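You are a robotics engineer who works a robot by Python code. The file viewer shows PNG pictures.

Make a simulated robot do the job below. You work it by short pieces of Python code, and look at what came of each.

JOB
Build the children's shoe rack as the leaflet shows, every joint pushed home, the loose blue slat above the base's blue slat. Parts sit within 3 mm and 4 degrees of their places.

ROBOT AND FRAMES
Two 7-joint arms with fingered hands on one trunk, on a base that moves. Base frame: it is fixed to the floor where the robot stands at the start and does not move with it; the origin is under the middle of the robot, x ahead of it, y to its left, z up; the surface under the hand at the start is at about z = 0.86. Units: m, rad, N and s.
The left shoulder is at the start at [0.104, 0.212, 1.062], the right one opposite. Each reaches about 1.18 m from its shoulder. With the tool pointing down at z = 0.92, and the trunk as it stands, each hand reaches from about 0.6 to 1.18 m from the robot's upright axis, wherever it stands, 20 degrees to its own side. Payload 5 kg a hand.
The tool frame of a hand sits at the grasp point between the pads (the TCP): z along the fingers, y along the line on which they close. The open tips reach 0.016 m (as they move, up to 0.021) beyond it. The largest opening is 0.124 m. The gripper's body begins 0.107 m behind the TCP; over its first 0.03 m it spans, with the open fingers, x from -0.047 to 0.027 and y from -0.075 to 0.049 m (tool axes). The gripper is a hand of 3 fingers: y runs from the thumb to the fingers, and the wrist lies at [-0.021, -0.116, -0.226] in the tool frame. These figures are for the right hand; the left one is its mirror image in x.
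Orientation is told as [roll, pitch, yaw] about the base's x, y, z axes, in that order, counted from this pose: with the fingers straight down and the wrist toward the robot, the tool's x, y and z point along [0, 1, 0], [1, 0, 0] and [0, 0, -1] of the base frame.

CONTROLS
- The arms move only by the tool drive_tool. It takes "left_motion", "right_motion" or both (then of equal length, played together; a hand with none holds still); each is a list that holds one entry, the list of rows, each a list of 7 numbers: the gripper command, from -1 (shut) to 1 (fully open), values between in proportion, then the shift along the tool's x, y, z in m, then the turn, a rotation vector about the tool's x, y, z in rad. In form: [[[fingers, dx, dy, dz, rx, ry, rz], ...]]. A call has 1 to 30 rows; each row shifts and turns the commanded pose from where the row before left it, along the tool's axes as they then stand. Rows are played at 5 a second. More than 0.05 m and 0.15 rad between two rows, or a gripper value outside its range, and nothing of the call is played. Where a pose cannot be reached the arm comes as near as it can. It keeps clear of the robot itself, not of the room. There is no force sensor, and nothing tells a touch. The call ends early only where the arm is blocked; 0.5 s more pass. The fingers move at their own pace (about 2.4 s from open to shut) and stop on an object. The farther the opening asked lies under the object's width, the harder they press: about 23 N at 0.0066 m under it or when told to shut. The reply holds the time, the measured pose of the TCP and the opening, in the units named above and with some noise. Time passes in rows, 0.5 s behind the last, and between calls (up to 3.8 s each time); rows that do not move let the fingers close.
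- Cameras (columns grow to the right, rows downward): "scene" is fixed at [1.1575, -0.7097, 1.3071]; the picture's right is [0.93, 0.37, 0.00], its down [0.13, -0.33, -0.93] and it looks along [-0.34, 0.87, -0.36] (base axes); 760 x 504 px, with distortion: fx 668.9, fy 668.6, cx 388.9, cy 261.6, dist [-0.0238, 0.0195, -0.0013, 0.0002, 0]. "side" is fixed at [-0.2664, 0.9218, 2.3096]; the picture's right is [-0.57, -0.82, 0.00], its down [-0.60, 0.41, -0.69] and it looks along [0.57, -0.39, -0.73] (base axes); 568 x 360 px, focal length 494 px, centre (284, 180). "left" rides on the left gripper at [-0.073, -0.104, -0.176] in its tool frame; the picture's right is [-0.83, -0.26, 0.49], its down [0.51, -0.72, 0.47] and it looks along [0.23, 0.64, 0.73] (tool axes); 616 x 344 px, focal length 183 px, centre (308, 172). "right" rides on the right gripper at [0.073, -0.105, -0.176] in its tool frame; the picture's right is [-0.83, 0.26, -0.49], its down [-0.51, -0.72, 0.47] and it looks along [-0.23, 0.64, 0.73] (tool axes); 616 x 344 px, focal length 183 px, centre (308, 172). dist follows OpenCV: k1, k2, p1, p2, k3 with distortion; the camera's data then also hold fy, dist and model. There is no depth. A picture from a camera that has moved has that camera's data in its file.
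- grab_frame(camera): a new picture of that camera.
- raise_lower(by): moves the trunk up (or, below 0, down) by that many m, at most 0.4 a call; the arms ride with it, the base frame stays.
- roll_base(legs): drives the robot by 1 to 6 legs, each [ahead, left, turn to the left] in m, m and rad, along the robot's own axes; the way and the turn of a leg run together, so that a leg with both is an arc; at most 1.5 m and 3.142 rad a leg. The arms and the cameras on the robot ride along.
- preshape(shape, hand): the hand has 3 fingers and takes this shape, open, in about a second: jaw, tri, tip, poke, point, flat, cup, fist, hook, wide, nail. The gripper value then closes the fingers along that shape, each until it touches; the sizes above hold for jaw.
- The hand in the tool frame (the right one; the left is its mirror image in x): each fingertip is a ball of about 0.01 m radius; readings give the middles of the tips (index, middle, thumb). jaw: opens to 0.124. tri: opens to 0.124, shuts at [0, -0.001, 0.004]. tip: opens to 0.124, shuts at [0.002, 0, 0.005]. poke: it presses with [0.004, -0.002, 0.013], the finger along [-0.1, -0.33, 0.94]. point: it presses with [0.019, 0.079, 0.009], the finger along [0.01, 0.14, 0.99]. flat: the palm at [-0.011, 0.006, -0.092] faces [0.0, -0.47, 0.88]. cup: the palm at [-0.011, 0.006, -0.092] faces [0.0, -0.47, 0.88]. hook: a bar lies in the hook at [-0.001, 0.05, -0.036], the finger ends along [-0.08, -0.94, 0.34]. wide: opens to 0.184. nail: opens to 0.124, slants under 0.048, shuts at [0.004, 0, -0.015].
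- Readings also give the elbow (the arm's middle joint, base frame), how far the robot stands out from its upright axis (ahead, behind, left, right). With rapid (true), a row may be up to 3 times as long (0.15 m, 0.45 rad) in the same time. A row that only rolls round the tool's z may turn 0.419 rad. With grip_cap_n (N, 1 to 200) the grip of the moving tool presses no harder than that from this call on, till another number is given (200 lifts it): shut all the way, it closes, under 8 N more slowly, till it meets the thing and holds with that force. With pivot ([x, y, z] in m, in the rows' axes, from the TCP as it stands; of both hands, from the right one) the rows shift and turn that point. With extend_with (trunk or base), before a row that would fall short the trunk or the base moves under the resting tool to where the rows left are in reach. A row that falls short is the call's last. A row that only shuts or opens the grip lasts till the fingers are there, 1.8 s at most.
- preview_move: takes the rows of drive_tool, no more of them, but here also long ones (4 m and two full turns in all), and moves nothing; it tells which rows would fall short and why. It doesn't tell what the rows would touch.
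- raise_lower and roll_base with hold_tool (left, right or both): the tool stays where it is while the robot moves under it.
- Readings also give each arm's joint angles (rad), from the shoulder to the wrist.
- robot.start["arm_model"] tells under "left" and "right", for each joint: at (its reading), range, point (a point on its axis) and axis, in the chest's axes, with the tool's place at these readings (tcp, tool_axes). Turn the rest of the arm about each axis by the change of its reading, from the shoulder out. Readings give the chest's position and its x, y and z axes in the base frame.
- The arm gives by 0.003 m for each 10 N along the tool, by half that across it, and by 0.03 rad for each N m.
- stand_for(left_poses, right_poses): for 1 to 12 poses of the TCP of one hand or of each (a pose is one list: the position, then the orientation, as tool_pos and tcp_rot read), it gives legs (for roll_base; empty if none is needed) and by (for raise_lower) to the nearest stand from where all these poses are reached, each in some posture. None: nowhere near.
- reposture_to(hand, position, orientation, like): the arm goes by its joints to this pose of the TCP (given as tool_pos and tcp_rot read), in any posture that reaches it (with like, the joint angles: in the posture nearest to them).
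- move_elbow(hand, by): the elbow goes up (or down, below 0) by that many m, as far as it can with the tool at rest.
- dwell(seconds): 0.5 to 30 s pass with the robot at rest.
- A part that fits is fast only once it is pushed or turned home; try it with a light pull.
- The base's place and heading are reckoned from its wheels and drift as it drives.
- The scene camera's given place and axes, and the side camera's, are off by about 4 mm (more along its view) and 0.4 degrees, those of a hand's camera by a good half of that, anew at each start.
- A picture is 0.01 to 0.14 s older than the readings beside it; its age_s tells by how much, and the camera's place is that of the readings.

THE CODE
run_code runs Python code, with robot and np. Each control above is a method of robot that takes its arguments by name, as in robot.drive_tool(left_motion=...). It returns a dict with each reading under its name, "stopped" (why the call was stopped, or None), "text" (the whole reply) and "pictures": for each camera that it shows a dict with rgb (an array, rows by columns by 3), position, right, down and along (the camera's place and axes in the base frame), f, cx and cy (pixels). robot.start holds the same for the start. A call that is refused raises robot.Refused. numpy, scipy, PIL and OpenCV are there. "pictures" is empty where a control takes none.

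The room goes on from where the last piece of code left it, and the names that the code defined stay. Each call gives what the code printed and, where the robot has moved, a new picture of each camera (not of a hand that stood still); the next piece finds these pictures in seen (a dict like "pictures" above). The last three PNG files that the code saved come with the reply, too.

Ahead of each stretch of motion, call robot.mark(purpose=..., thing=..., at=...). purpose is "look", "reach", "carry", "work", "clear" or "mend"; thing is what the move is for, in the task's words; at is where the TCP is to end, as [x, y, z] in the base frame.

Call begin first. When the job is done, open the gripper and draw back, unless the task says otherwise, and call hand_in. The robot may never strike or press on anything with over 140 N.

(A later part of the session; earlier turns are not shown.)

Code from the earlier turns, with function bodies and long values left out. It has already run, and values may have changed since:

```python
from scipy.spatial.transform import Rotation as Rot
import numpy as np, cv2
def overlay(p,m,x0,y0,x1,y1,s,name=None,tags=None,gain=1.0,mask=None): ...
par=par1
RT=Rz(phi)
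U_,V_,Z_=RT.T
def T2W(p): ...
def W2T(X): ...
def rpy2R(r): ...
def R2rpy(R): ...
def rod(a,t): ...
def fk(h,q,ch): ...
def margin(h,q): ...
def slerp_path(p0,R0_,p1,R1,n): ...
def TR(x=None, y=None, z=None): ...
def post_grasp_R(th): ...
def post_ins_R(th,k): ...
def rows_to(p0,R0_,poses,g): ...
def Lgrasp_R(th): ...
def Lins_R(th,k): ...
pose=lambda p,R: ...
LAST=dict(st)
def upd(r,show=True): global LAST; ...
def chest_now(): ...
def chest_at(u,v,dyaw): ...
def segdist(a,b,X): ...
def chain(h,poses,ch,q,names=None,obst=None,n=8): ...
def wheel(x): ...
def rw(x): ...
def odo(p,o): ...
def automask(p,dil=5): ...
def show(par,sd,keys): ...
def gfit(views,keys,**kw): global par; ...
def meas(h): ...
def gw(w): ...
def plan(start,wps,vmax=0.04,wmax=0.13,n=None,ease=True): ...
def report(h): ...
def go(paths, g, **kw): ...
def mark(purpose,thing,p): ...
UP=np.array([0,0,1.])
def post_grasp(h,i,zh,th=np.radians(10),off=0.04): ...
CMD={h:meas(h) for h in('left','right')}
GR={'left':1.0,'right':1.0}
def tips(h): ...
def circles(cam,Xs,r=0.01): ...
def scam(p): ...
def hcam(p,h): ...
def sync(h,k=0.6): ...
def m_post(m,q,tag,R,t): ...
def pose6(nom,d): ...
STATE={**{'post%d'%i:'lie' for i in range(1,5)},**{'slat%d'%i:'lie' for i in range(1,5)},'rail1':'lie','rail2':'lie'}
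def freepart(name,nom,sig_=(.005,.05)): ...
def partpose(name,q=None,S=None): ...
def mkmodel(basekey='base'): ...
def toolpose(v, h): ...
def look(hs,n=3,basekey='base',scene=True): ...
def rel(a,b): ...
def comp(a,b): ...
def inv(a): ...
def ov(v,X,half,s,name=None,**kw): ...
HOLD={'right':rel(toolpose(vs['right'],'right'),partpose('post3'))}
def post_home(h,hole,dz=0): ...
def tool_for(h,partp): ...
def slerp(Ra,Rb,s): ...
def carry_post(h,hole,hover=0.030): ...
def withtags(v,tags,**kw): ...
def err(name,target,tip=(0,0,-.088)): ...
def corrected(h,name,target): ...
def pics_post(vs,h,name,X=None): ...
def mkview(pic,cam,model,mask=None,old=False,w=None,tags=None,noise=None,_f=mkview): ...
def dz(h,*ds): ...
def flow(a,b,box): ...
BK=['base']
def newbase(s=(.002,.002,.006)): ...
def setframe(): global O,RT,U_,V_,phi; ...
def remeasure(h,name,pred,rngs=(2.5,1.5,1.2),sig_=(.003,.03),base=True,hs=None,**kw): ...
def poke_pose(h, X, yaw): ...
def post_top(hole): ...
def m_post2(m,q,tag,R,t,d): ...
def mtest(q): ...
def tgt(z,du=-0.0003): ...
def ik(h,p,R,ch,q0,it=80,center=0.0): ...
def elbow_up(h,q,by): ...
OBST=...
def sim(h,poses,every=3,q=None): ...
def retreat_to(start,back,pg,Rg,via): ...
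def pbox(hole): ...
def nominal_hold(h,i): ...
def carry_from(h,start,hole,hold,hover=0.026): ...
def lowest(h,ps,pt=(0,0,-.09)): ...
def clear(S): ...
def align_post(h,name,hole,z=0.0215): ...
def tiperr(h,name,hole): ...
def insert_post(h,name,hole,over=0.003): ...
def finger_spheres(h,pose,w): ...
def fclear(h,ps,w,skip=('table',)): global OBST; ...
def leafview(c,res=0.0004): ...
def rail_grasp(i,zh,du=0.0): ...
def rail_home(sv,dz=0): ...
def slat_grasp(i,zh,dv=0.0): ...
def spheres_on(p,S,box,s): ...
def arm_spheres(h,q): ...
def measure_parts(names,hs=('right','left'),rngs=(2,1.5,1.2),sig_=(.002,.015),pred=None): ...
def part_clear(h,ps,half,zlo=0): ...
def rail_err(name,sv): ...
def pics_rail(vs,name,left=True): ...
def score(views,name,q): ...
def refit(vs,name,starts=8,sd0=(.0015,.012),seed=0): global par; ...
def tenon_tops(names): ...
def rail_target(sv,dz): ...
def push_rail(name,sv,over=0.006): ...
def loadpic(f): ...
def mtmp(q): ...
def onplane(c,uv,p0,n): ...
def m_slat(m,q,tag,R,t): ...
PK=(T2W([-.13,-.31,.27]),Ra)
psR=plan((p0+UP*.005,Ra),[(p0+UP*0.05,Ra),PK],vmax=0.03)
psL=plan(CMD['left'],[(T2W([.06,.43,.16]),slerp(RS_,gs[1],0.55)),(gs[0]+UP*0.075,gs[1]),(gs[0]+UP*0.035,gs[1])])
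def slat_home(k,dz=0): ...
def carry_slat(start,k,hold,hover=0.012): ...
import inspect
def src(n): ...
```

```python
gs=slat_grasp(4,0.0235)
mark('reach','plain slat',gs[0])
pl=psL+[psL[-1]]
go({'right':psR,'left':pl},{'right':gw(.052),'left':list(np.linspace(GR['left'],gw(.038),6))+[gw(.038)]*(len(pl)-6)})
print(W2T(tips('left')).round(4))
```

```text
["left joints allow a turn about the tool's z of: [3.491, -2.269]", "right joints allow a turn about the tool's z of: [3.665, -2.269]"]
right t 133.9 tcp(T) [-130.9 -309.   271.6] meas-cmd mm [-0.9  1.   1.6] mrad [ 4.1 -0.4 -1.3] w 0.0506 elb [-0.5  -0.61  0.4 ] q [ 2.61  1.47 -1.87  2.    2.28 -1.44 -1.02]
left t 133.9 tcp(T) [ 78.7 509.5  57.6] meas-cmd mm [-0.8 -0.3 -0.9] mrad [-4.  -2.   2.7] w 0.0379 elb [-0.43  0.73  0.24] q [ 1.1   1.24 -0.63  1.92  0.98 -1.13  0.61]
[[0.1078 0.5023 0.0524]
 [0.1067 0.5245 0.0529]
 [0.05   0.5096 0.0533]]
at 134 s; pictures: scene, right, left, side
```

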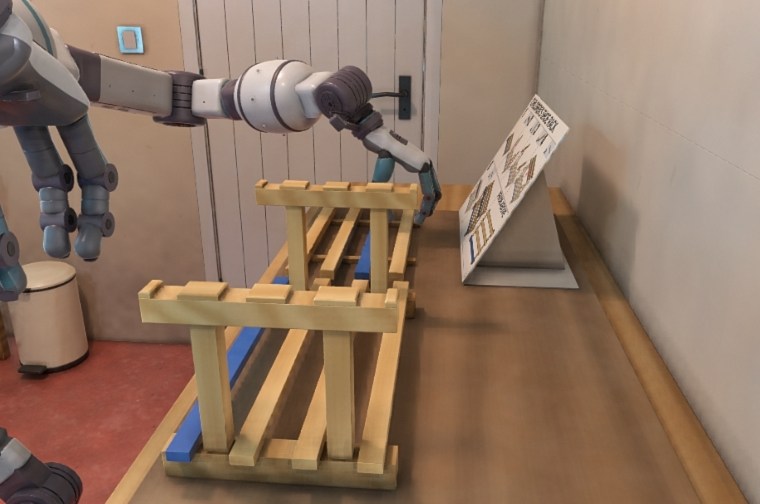

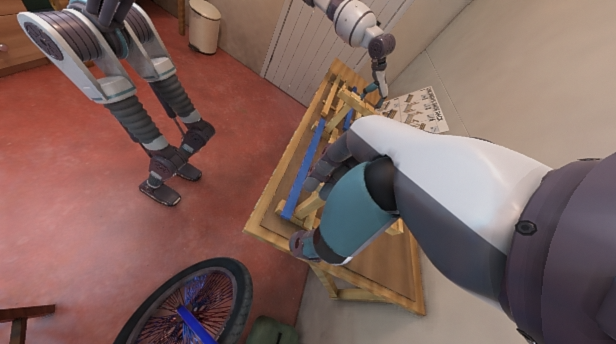

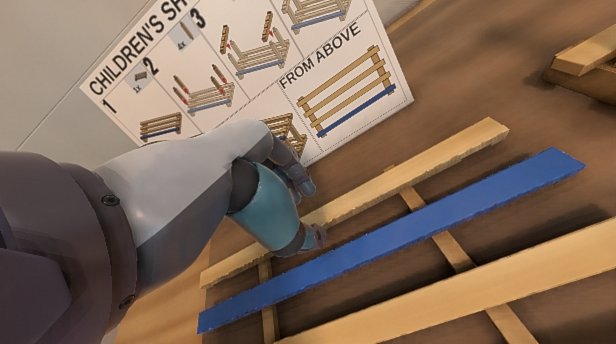

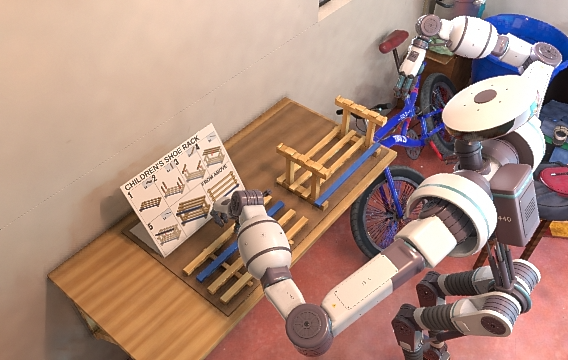

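```python
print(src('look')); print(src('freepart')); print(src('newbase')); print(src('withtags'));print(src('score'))
print({k:par[k] for k in ['slat1','slat2','slat3','slat4']})
keys=[freepart(n_,partpose(n_),(.002,.015)) for n_ in ['rail1','rail2']]+[newbase()]
vs=look(['left'],basekey=BK[-1])
print(vs.keys())
sd=gfit(list(vs.values()),keys+['slat1','slat2','slat3','slat4'],rngs=(2,1.5,1.2)); setframe()
print({k:(par[k],sd[k]) for k in ['slat1','slat2','slat3','slat4']})
rail_err('rail1',1); rail_err('rail2',-1)
print('base',par[BK[-1]],par[vs['left']['nk']])
v=vs['left']; overlay(v['cam'](par),v['model'](par),180,100,600,344,3,'a.png')
ov(vs['scene'],T2W([0,-.19,.18]),(150,50),4,'b.png')
ov(vs['scene'],T2W([0,.19,.18]),(100,40),6,'c.png');
```

```text
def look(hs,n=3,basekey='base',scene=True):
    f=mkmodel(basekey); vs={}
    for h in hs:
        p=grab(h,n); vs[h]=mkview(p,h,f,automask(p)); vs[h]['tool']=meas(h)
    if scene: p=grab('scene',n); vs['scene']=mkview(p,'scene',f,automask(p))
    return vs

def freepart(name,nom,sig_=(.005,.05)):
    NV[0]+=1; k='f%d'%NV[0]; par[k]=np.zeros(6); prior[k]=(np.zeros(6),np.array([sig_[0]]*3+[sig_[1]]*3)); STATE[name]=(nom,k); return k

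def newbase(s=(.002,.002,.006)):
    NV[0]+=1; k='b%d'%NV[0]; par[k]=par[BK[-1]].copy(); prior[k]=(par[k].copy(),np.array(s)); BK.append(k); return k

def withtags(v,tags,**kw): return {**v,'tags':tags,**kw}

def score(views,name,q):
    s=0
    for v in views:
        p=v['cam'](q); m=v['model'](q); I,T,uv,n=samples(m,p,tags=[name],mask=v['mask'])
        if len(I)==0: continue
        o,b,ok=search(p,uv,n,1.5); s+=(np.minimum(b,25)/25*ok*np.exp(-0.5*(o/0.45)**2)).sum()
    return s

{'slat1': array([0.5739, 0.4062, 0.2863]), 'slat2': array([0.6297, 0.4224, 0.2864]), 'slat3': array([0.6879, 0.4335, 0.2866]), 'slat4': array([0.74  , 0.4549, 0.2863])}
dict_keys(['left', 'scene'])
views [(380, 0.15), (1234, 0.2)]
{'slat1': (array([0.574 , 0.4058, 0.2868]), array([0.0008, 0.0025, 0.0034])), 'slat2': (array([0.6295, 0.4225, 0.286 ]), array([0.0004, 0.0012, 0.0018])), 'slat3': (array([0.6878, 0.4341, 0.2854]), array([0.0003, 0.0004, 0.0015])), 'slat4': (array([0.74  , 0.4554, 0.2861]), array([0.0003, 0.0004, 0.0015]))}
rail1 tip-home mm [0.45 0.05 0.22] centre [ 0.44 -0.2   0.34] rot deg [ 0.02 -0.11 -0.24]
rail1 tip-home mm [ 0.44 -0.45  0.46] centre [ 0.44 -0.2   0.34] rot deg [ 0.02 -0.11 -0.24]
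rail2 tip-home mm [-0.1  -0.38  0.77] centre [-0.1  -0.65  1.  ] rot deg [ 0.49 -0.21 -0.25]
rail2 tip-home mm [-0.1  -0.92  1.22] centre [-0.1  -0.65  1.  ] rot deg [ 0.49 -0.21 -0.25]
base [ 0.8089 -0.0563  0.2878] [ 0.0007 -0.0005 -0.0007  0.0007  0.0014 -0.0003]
at 134 s; pictures: a.png, b.png, c.png
```

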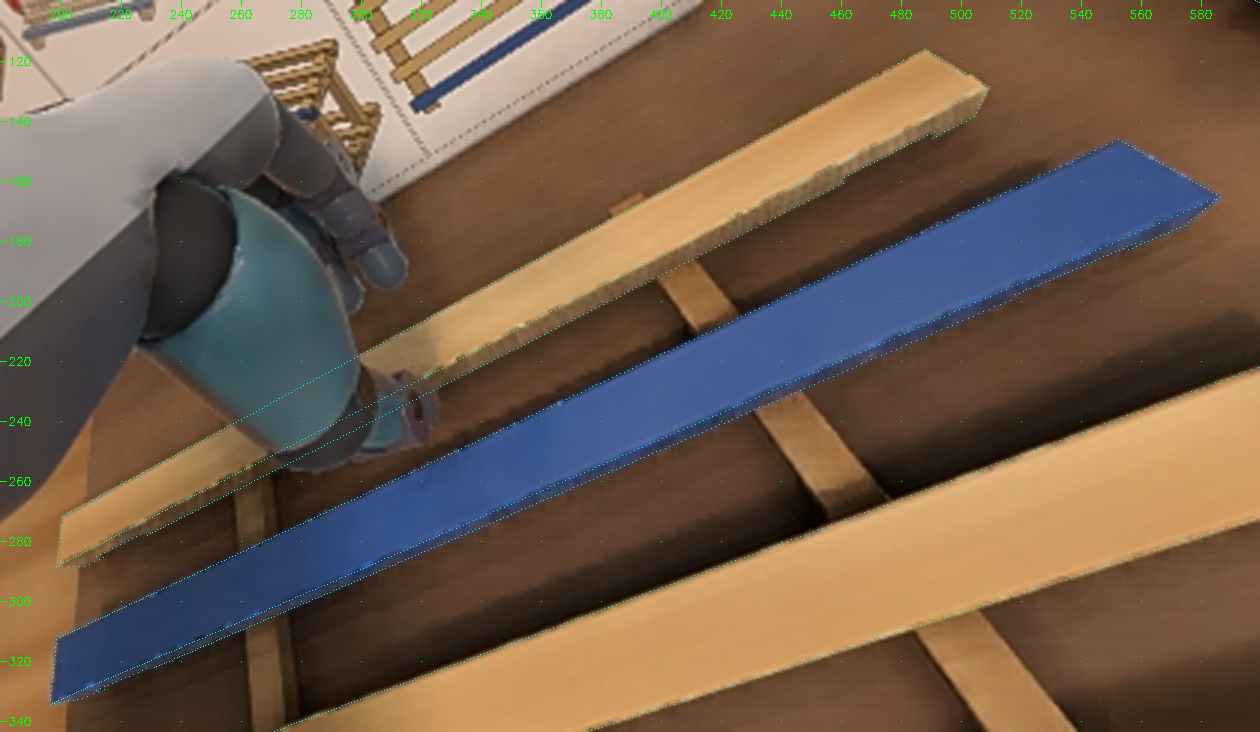

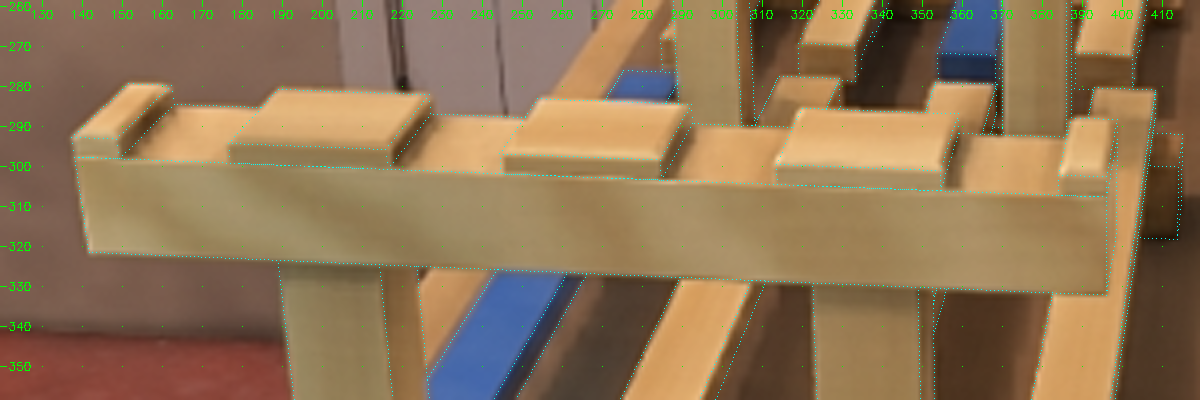

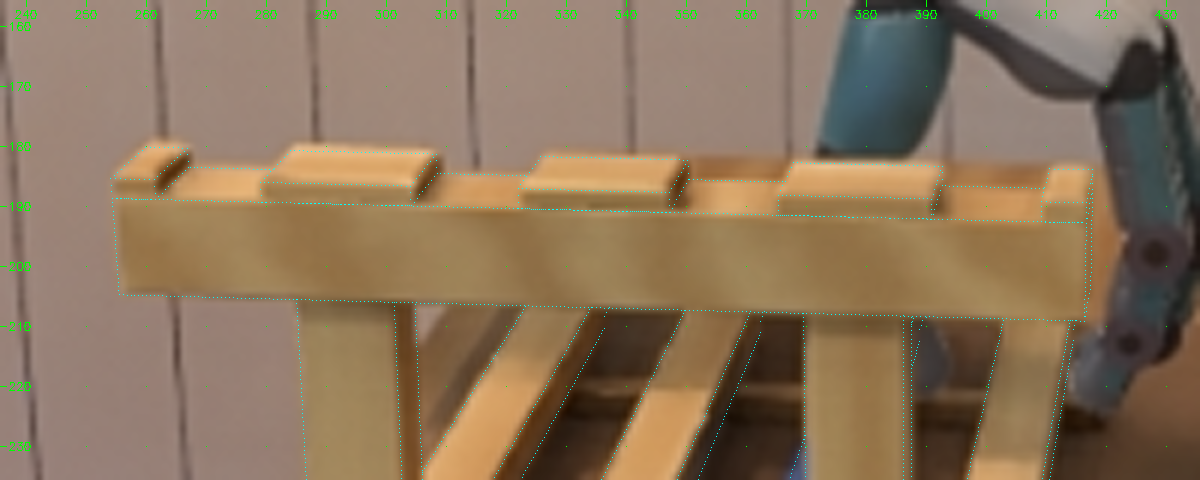

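```python
gs=slat_grasp(4,0.0235); print(W2T(gs[0]))
sync('left',0.6)
ps=plan(CMD['left'],[gs],vmax=.02)
go({'left':ps},{'left':gw(.038)})
print(W2T(tips('left')).round(4))
go({'left':dz('left',0)},{'left':-1})
print(W2T(tips('left')).round(4))
```

```text
[0.0792 0.5102 0.0235]
["left joints allow a turn about the tool's z of: [3.491, -2.269]"]
left t 134.7 tcp(T) [ 79.3 509.7  24.1] meas-cmd mm [ 0.1 -0.6  0.6] mrad [-4.   0.   2.9] w 0.0379 elb [-0.43  0.73  0.23] q [ 1.08  1.24 -0.67  1.91  0.95 -1.08  0.62]
[[0.1084 0.5025 0.0189]
 [0.1073 0.5247 0.0193]
 [0.0506 0.5097 0.0199]]
["left joints allow a turn about the tool's z of: [3.491, -2.269]"]
left t 136.0 tcp(T) [ 79.3 509.5  23.8] meas-cmd mm [ 0.1 -0.8  0.3] mrad [-4.   0.   2.9] w 0.0197 elb [-0.43  0.73  0.23] q [ 1.08  1.24 -0.67  1.91  0.94 -1.08  0.62]
[[0.0973 0.5005 0.0188]
 [0.098  0.5259 0.0187]
 [0.0583 0.5098 0.021 ]]
at 136 s; pictures: scene, left, side
```

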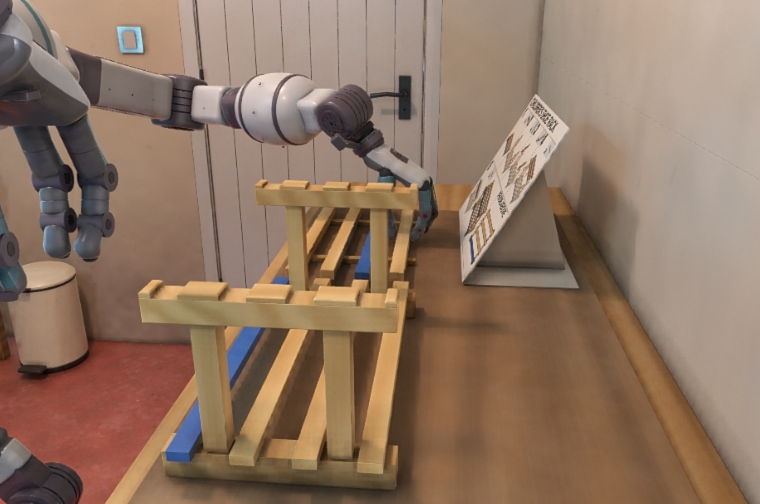

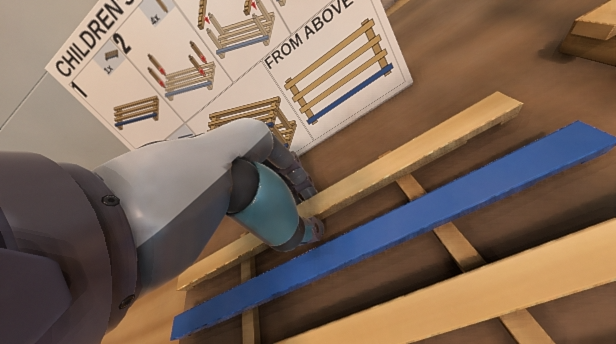

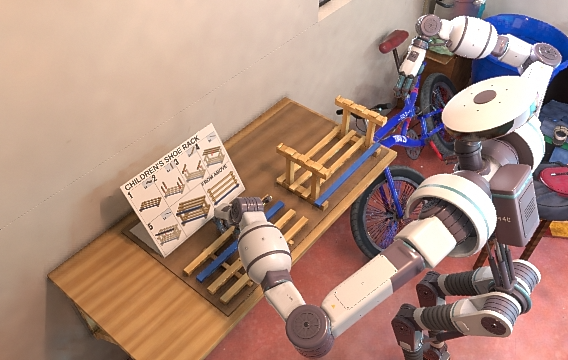

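```python
p0=partpose('slat4')
vs=remeasure('left','slat4',(p0[0]-U_*.001,p0[1]),rngs=(3,2,1.5,1.2),base=False,hs=['left'])
err('slat4',p0,tip=(0,-.19,0)); err('slat4',p0,tip=(0,.19,0))
print(HOLD['left'])
v=vs['left']; overlay(v['cam'](par),v['model'](par),160,80,600,344,3,'a.png')
print(OBST)
ps=carry_slat(CMD['left'],1.5,HOLD['left'],hover=.015)
sim('left',ps); part_clear('left',ps,(.012,.22),-.008)
```

```text
views [(356, 0.2), (1225, 0.21)]
  moved vs pred [ 0.5  0.1  0.   0.2 -3.7  5.7] sd [ 0.2  0.4  0.4  2.2 18.8  1.4]
  hold [ 1.3 -0.6  5.5] noise [ 0.  -0.5 -0.6  0.3 -0.  -0.2]
slat4 tip-home mm [ 0.62  0.07 -0.02] centre [-0.45  0.06  0.02] rot deg [ 0.01 -0.21  0.32]
slat4 tip-home mm [-1.53  0.06  0.06] centre [-0.45  0.06  0.02] rot deg [ 0.01 -0.21  0.32]
(array([ 0.0013, -0.0006,  0.0055]), array([[ 0.0027,  1.    , -0.0044],
       [ 1.    , -0.0027, -0.0034],
       [-0.0034, -0.0043, -1.    ]]))
{'table': ([-0.167, -0.27, -0.04], [0.45, 1.02, 0]), 'base': ([-0.115, -0.22, 0], [0.115, 0.22, 0.042]), 'slats': ([-0.125, 0.285, 0], [0.11, 0.735, 0.027]), 'wall': ([0.455, -1, -1], [1, 2, 2]), 'RN': ([-0.073, -0.202, 0], [-0.049, -0.178, 0.19]), 'RF': ([0.049, -0.202, 0], [0.073, -0.178, 0.19]), 'LN': ([-0.073, 0.178, 0], [-0.049, 0.202, 0.19]), 'LF': ([0.049, 0.178, 0], [0.073, 0.202, 0.19]), 'railL': ([-0.115, 0.175, 0.17], [0.115, 0.205, 0.199]), 'railR': ([-0.115, -0.205, 0.17], [0.115, -0.175, 0.199])}
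2 tcp [0.079 0.507 0.111] e0.000 q [ 1.2   1.25 -0.62  1.94  1.04 -1.22  0.59] m0.58 dq0.07 elb [-0.42  0.73  0.25] clr 0.146 hand/slats
5 tcp [0.08  0.47  0.222] e0.000 q [ 1.41  1.16 -0.59  1.96  1.1  -1.48  0.6 ] m0.52 dq0.09 elb [-0.37  0.71  0.26] clr 0.209 hand/leaflet
8 tcp [0.083 0.357 0.25 ] e0.000 q [ 1.57  0.97 -0.69  2.02  1.01 -1.66  0.76] m0.34 dq0.06 elb [-0.29  0.66  0.25] clr 0.184 hand/railL
11 tcp [0.086 0.239 0.255] e0.000 q [ 1.7   0.78 -0.85  2.03  0.95 -1.76  0.95] m0.25 dq0.06 elb [-0.22  0.6   0.26] clr 0.124 hand/railL
14 tcp [0.091 0.12  0.251] e0.000 q [ 1.82  0.59 -1.03  1.97  0.91 -1.79  1.12] m0.22 dq0.06 elb [-0.15  0.52  0.29] clr 0.121 hand/railL
17 tcp [0.092 0.012 0.23 ] e0.000 q [ 1.9   0.42 -1.19  1.87  0.88 -1.76  1.26] m0.25 dq0.05 elb [-0.11  0.44  0.31] clr 0.114 fore/railL
20 tcp [ 0.092 -0.001  0.218] e0.000 q [ 1.95  0.41 -1.28  1.86  0.91 -1.71  1.31] m0.30 dq0.02 elb [-0.11  0.44  0.33] clr 0.114 fore/railL
left 21 rows; worst clearance 0.074 hand/slats row 0 max err 0.0001
part clearance [0.071, 0.072, 0.087, 0.08, 0.065, 0.047, 0.03, 0.033, 0.038, 0.041, 0.042, 0.042, 0.042, 0.04, 0.038, 0.035, 0.031, 0.018, 0.009, 0.005, 0.005]
at 136 s; pictures: a.png
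```

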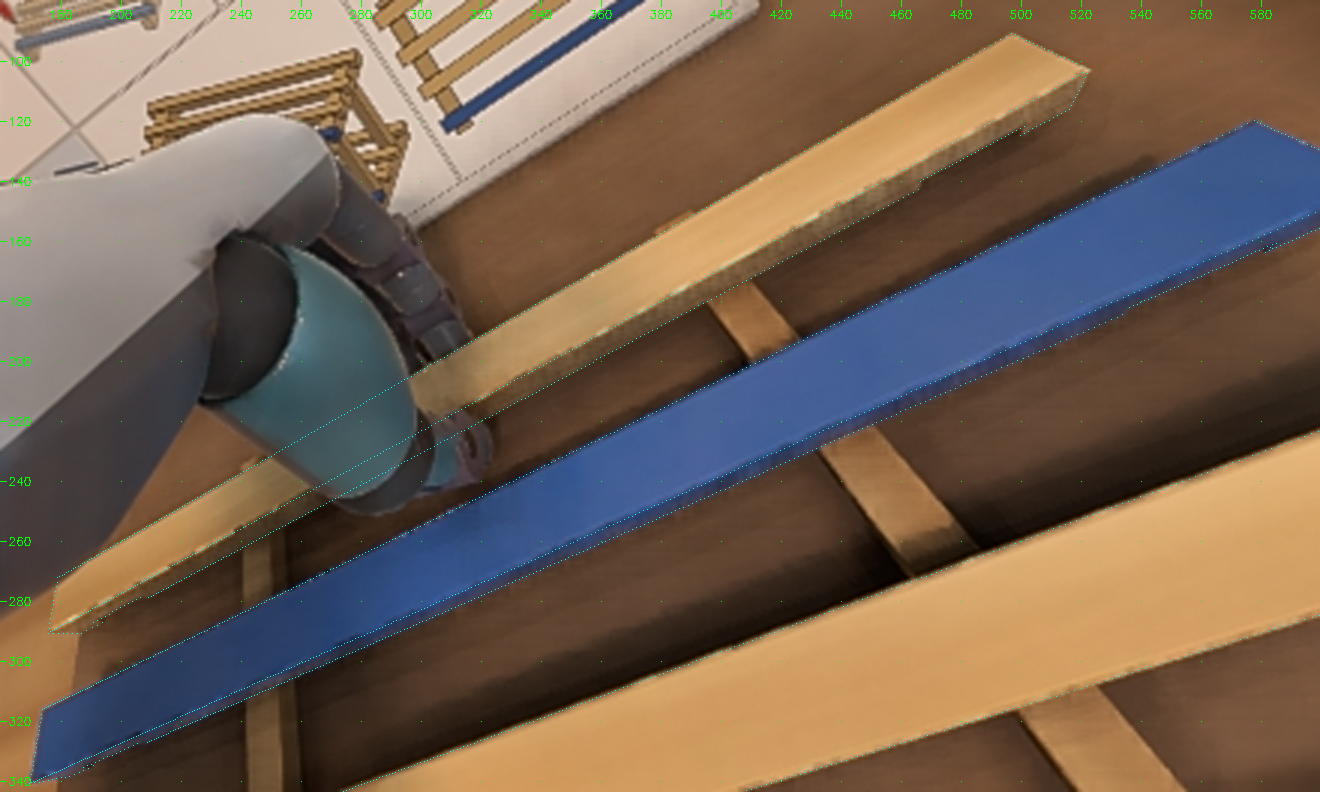

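```python
mark('carry','plain slat',comp(slat_home(1.5),inv(HOLD['left']))[0])
go({'left':ps},{'left':-1})
vs=remeasure('left','slat4',comp(meas('left'),HOLD['left']),rngs=(3,2,1.5,1.2),hs=['left'])
def slat_err(name,k,dz_=0):
    for s in(-1,1): err(name,slat_home(k,dz_),tip=(0,s*.19,0))
slat_err('slat4',1.5)
v=vs['left']; overlay(v['cam'](par),v['model'](par),160,60,600,344,3,'a.png')
ov(vs['scene'],T2W([0.09,-.19,.2]),(60,45),8,'b.png')
ov(vs['scene'],T2W([0.09,.19,.2]),(50,35),10,'c.png');
```

```text
["left joints allow a turn about the tool's z of: [4.014, -1.92]"]
left t 140.4 tcp(T) [ 91.3  -1.9 216.2] meas-cmd mm [-1.1 -0.6 -1.8] mrad [ 2.4  4.6 -4.1] w 0.0197 elb [-0.11  0.42  0.29] q [ 1.85  0.38 -1.16  1.87  0.83 -1.79  1.24]
views [(803, 0.27), (1192, 0.2)]
  moved vs pred [  0.6  -1.4   1.4 -11.5  -2.7   7.2] sd [ 0.2  0.6  0.4  2.2 13.9  1. ]
  base moved [-0.   0.   0.2] total [-0.  -0.1  1.3]
  hold [-0.6 -0.7  5. ] noise [-1.  -0.9 -0.2 -0.8 -0.4 -2.2]
slat4 tip-home mm [-0.04 -2.05 16.4 ] centre [-0.59 -2.06 14.66] rot deg [-0.53  0.11  0.16]
slat4 tip-home mm [-1.13 -2.07 12.91] centre [-0.59 -2.06 14.66] rot deg [-0.53  0.11  0.16]
at 140 s; pictures: scene, left, side, a.png, b.png, c.png
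```

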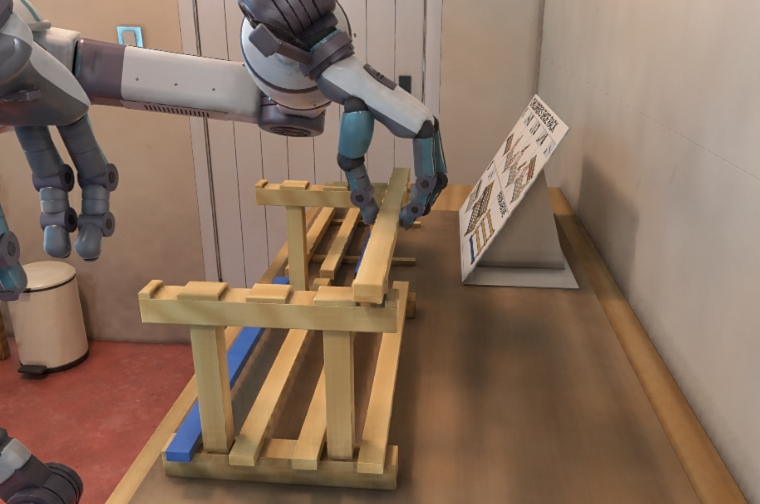

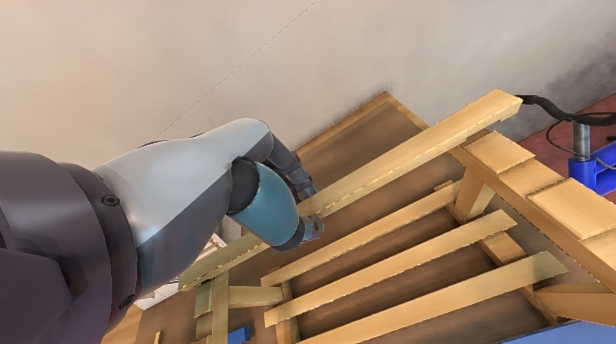

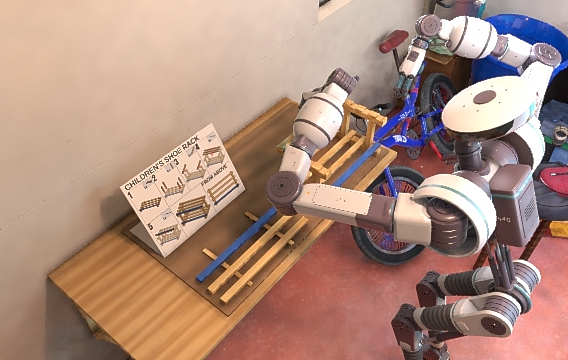

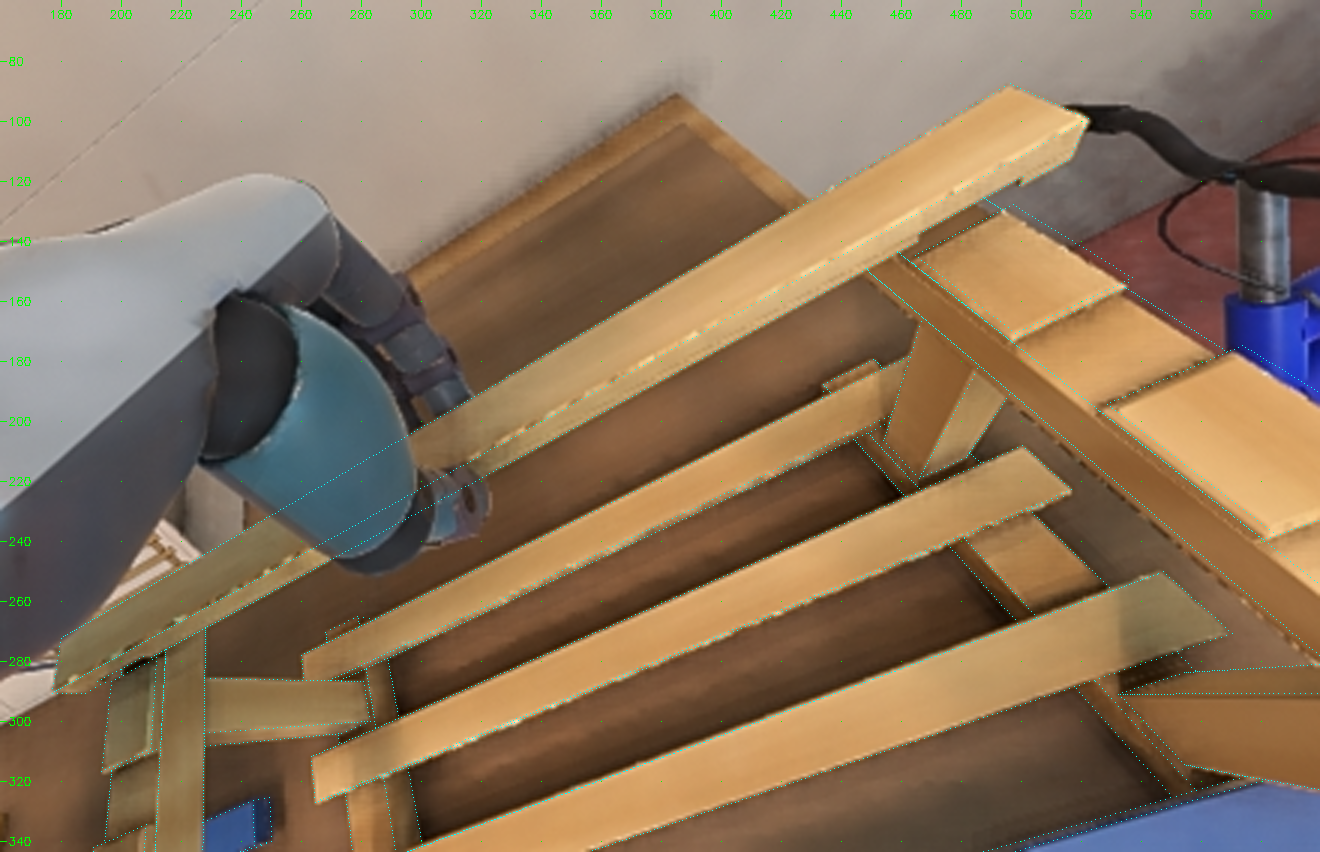

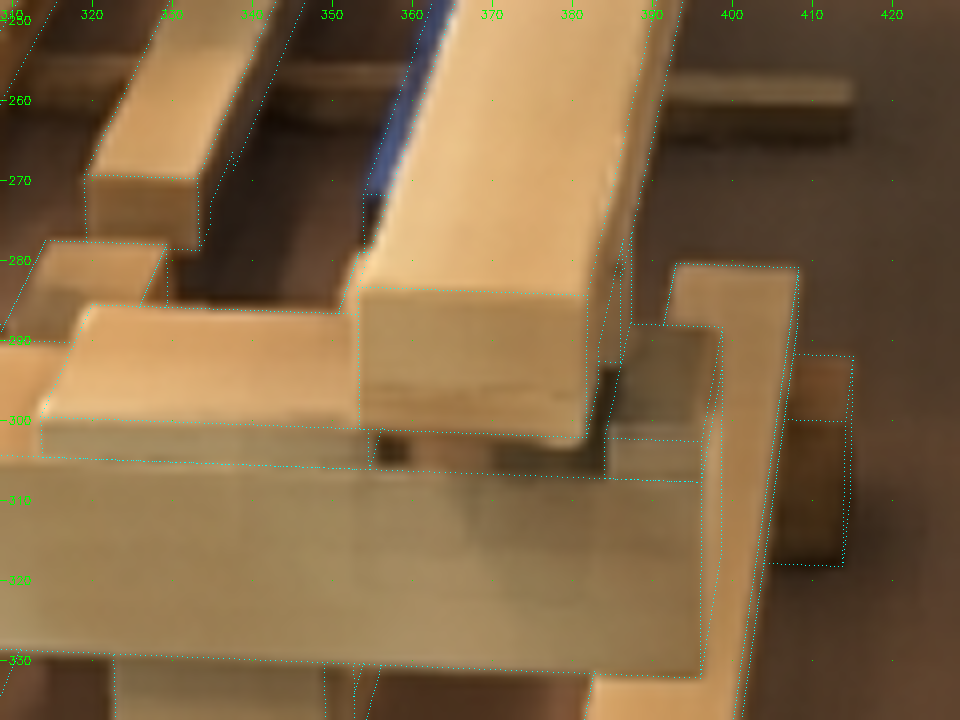

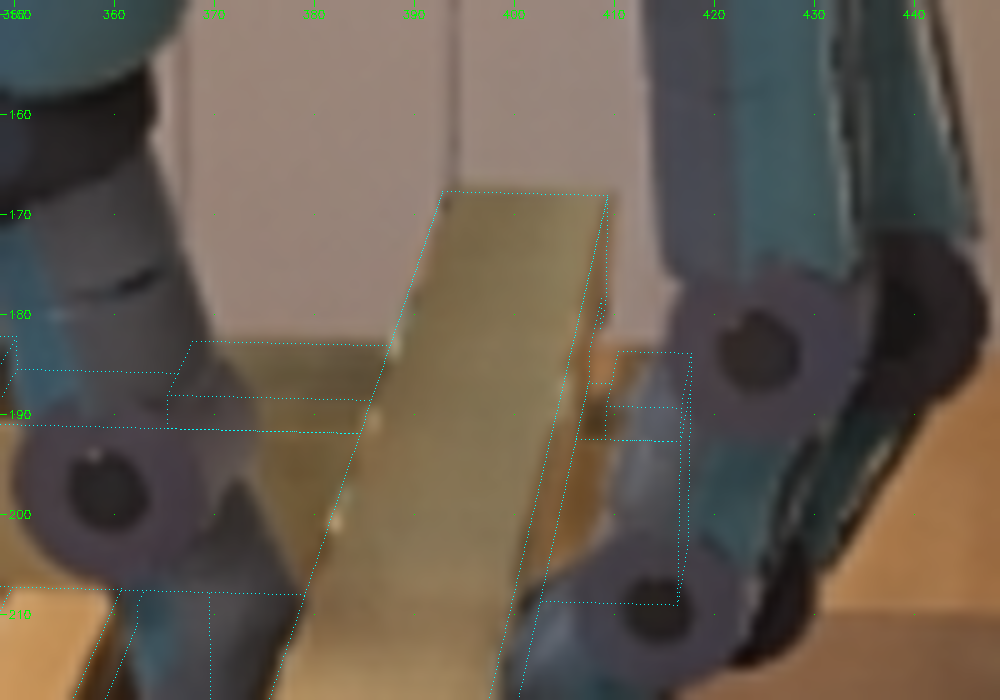

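```python
def notch_pose(rail,k):
    t,R=partpose(rail); return t+R@np.array([k*float(par['rdim'][5]),0,0]),R
ZREL=(slat_home(0)[0]-rail_home(1)[0])[2]
def seat(k):
    a,Ra_=notch_pose('rail2',k); b,Rb=notch_pose('rail1',k)
    a=a+Ra_[:,2]*ZREL; b=b+Rb[:,2]*ZREL
    y=(b-a)/np.linalg.norm(b-a); x=np.cross(y,UP); x/=np.linalg.norm(x)
    return ((a+b)/2,np.array([x,y,np.cross(x,y)]).T),a,b
def serr(name,k):
    s,a,b=seat(k); t,R=partpose(name); hs=float(par['bdim'][3])/2
    ea=(t-R[:,1]*hs-a)@RT*1000; eb=(t+R[:,1]*hs-b)@RT*1000
    print(name,'vs notches: right',ea.round(2),'left',eb.round(2),'roll deg %.2f'%np.degrees((Rot.from_matrix(R@s[1].T).as_rotvec()@RT)[1]),'span %.1f'%(np.linalg.norm(b-a)*1000))
    return ea,eb
print(ZREL)
k4=STATE['slat4'][1]
keys=[freepart(n_,partpose(n_),(.002,.015)) for n_ in ['rail1','rail2']]
sd=gfit(list(vs.values()),keys+[k4,BK[-1]],rngs=(3,2,1.5,1.2)); setframe()
print({k:(sd[k]*1000).round(2) for k in keys+[k4]})
rail_err('rail1',1); rail_err('rail2',-1); slat_err('slat4',1.5); serr('slat4',1.5)
v=vs['left']; overlay(v['cam'](par),v['model'](par),430,75,610,255,6,'a.png')
overlay(v['cam'](par),v['model'](par),165,250,305,344,8,'b.png')
ov(vs['scene'],T2W([0.09,-.19,.2]),(60,45),8,'c.png');
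```

```text
0.027880429216442515
views [(803, 0.27), (1192, 0.2)]
{'f132': array([ 2.  ,  2.  ,  2.  , 14.83, 14.83, 14.83]), 'f133': array([ 2.  ,  2.  ,  2.  , 14.83, 14.83, 14.83]), 'f129': array([ 0.16,  0.69,  0.43,  2.21, 13.84,  1.01])}
rail1 tip-home mm [0.49 0.02 0.22] centre [ 0.49 -0.24  0.34] rot deg [ 0.02 -0.11 -0.25]
rail1 tip-home mm [ 0.49 -0.5   0.46] centre [ 0.49 -0.24  0.34] rot deg [ 0.02 -0.11 -0.25]
rail2 tip-home mm [-0.12 -0.41  0.77] centre [-0.13 -0.69  1.  ] rot deg [ 0.49 -0.21 -0.27]
rail2 tip-home mm [-0.13 -0.98  1.22] centre [-0.13 -0.69  1.  ] rot deg [ 0.49 -0.21 -0.27]
slat4 tip-home mm [-0.04 -1.91 16.35] centre [-0.58 -1.92 14.64] rot deg [-0.52  0.14  0.16]
slat4 tip-home mm [-1.12 -1.93 12.93] centre [-0.58 -1.92 14.64] rot deg [-0.52  0.14  0.16]
slat4 vs notches: right [ 0.19 -0.56 15.01] left [-1.55 -1.28 12.41] roll deg 0.14 span 380.7
at 140 s; pictures: a.png, b.png, c.png
```

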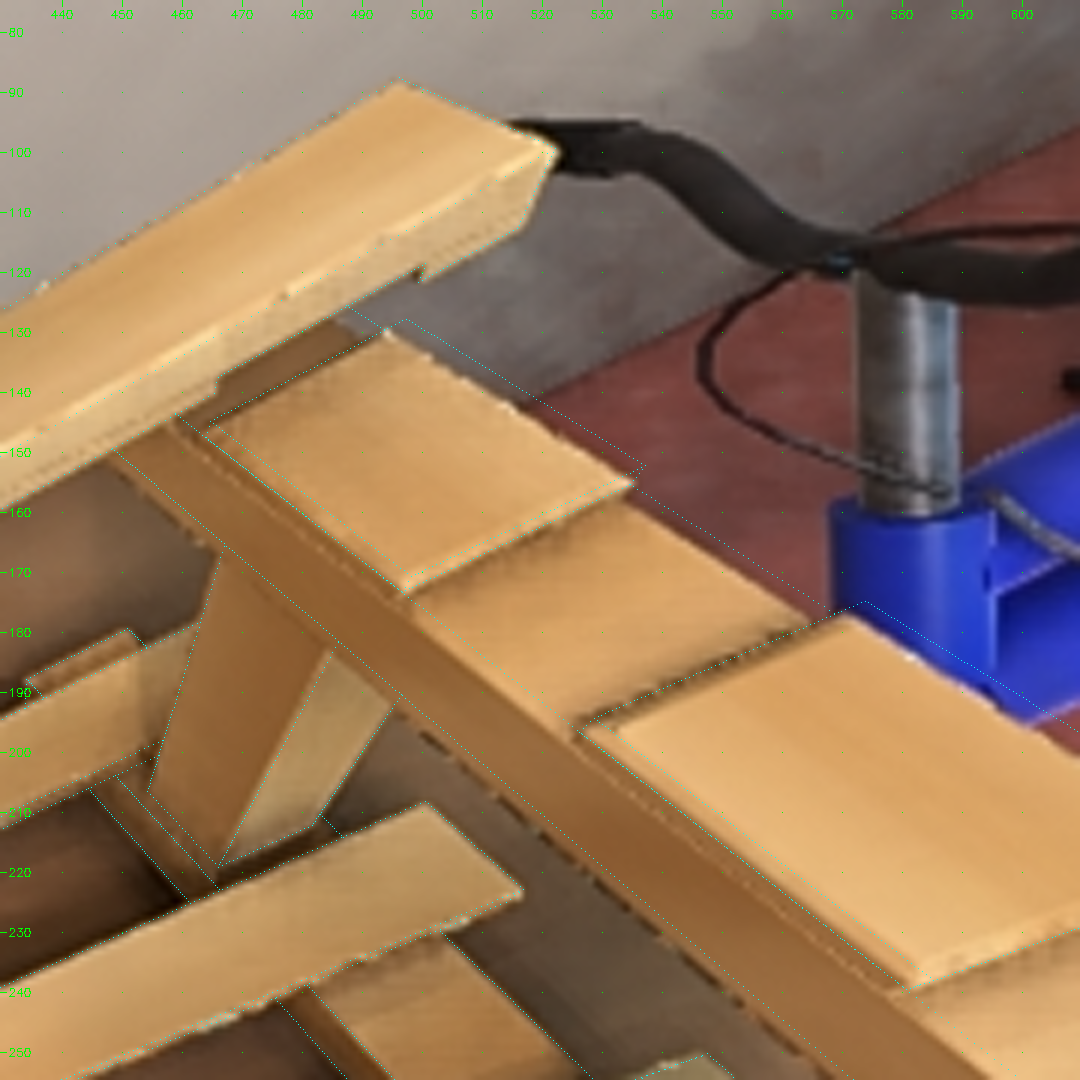

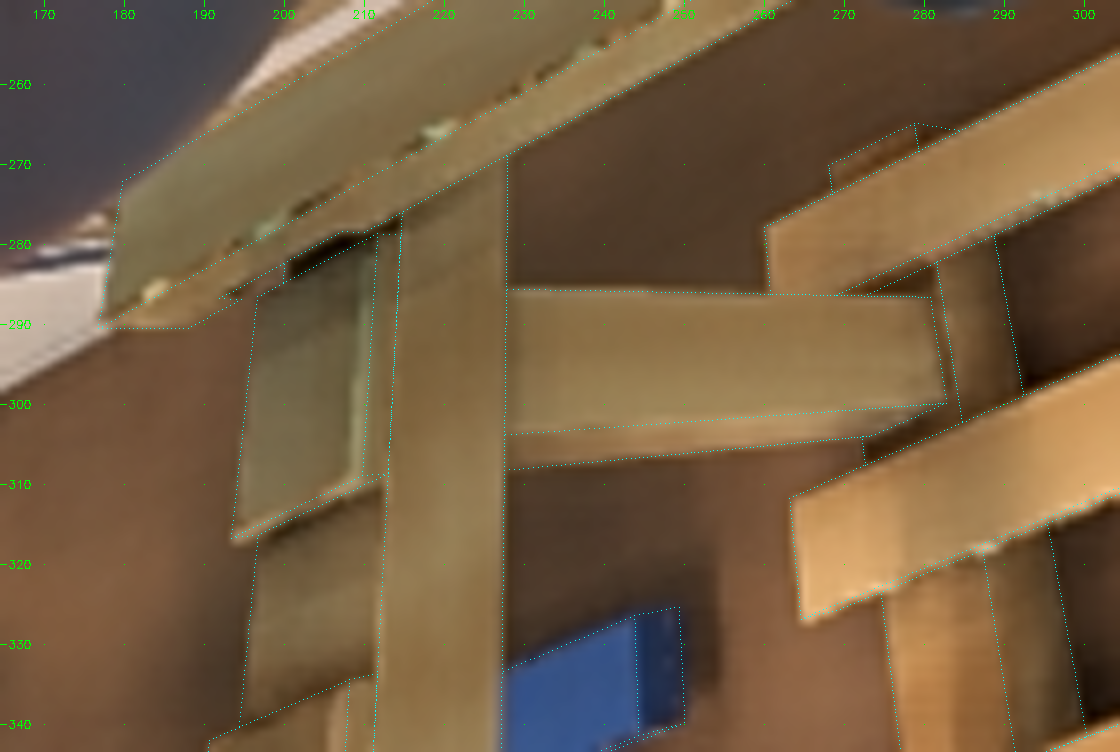

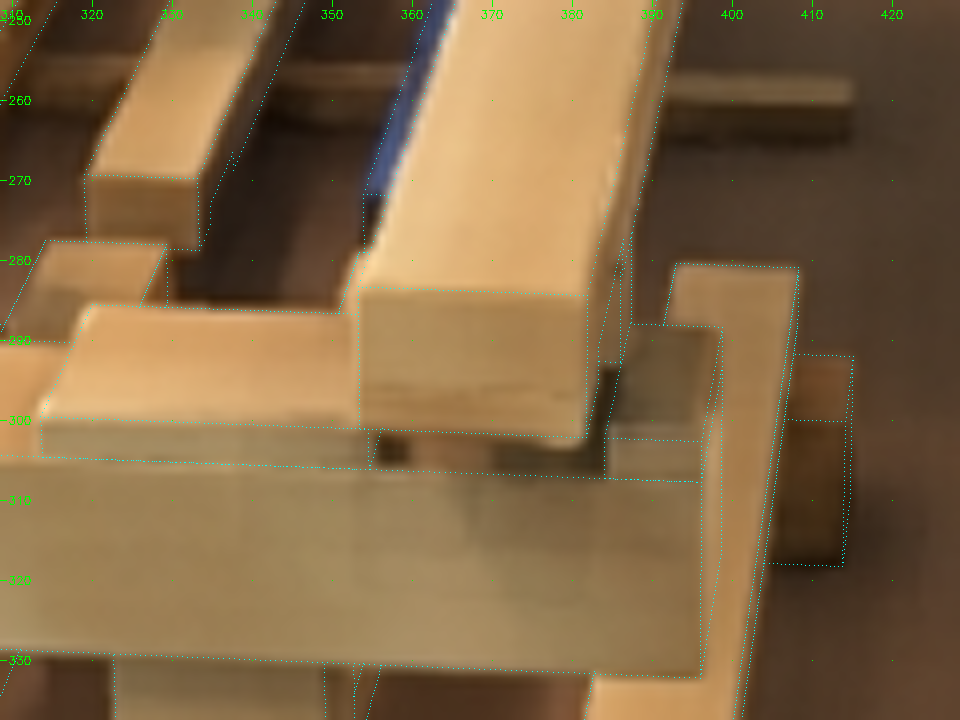

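```python
def smeasure(name,k,pred=None,rngs=(4,3,2,1.5,1.2),hs=('left',),n=4,sig_=(.003,.03),extra=()):
    ks=freepart(name,pred or partpose(name),sig_)
    keys=[freepart(n_,partpose(n_),(.002,.015)) for n_ in ['rail1','rail2']]+[ks,newbase()]
    vs=look(list(hs),n=n,basekey=BK[-1])
    sd=gfit(list(vs.values()),keys+list(extra),rngs=rngs); setframe()
    print('sd',[(sd[k_]*1000).round(1).tolist() for k_ in keys[:3]])
    print('base total',((par[BK[-1]]-par['base'])*1000).round(1))
    rail_err('rail1',1); rail_err('rail2',-1); serr(name,k)
    if 'left' in vs: HOLD['left']=rel(toolpose(vs['left'],'left'),partpose(name)); print('hold',(HOLD['left'][0]*1000).round(1))
    return vs
vs=smeasure('slat4',1.5)
v=vs['left']; overlay(v['cam'](par),v['model'](par),430,75,610,255,6,'a.png')
overlay(v['cam'](par),v['model'](par),165,250,305,344,8,'b.png')
ov(vs['scene'],T2W([0.0,-.19,.2]),(150,45),4,'c.png');
```

```text
views [(846, 0.26), (1190, 0.21)]
sd [[0.3, 0.9, 0.4, 10.9, 4.7, 10.2], [0.1, 0.3, 0.1, 4.7, 1.4, 2.5], [0.2, 0.7, 0.5, 2.2, 13.9, 1.0]]
base total [ 0.  -0.2  1.4]
rail1 tip-home mm [ 0.29  0.78 -0.14] centre [ 0.29  0.58 -0.2 ] rot deg [-0.22  0.05 -0.19]
rail1 tip-home mm [ 0.29  0.38 -0.25] centre [ 0.29  0.58 -0.2 ] rot deg [-0.22  0.05 -0.19]
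rail2 tip-home mm [-0.27  0.48  0.44] centre [-0.27  0.56  0.49] rot deg [ 0.53 -0.04  0.08]
rail2 tip-home mm [-0.27  0.65  0.54] centre [-0.27  0.56  0.49] rot deg [ 0.53 -0.04  0.08]
slat4 vs notches: right [ 0.24 -2.75 16.  ] left [-1.45 -2.71 13.48] roll deg 0.09 span 379.9
hold [-0.4 -0.6  5.2]
at 140 s; pictures: a.png, b.png, c.png
```

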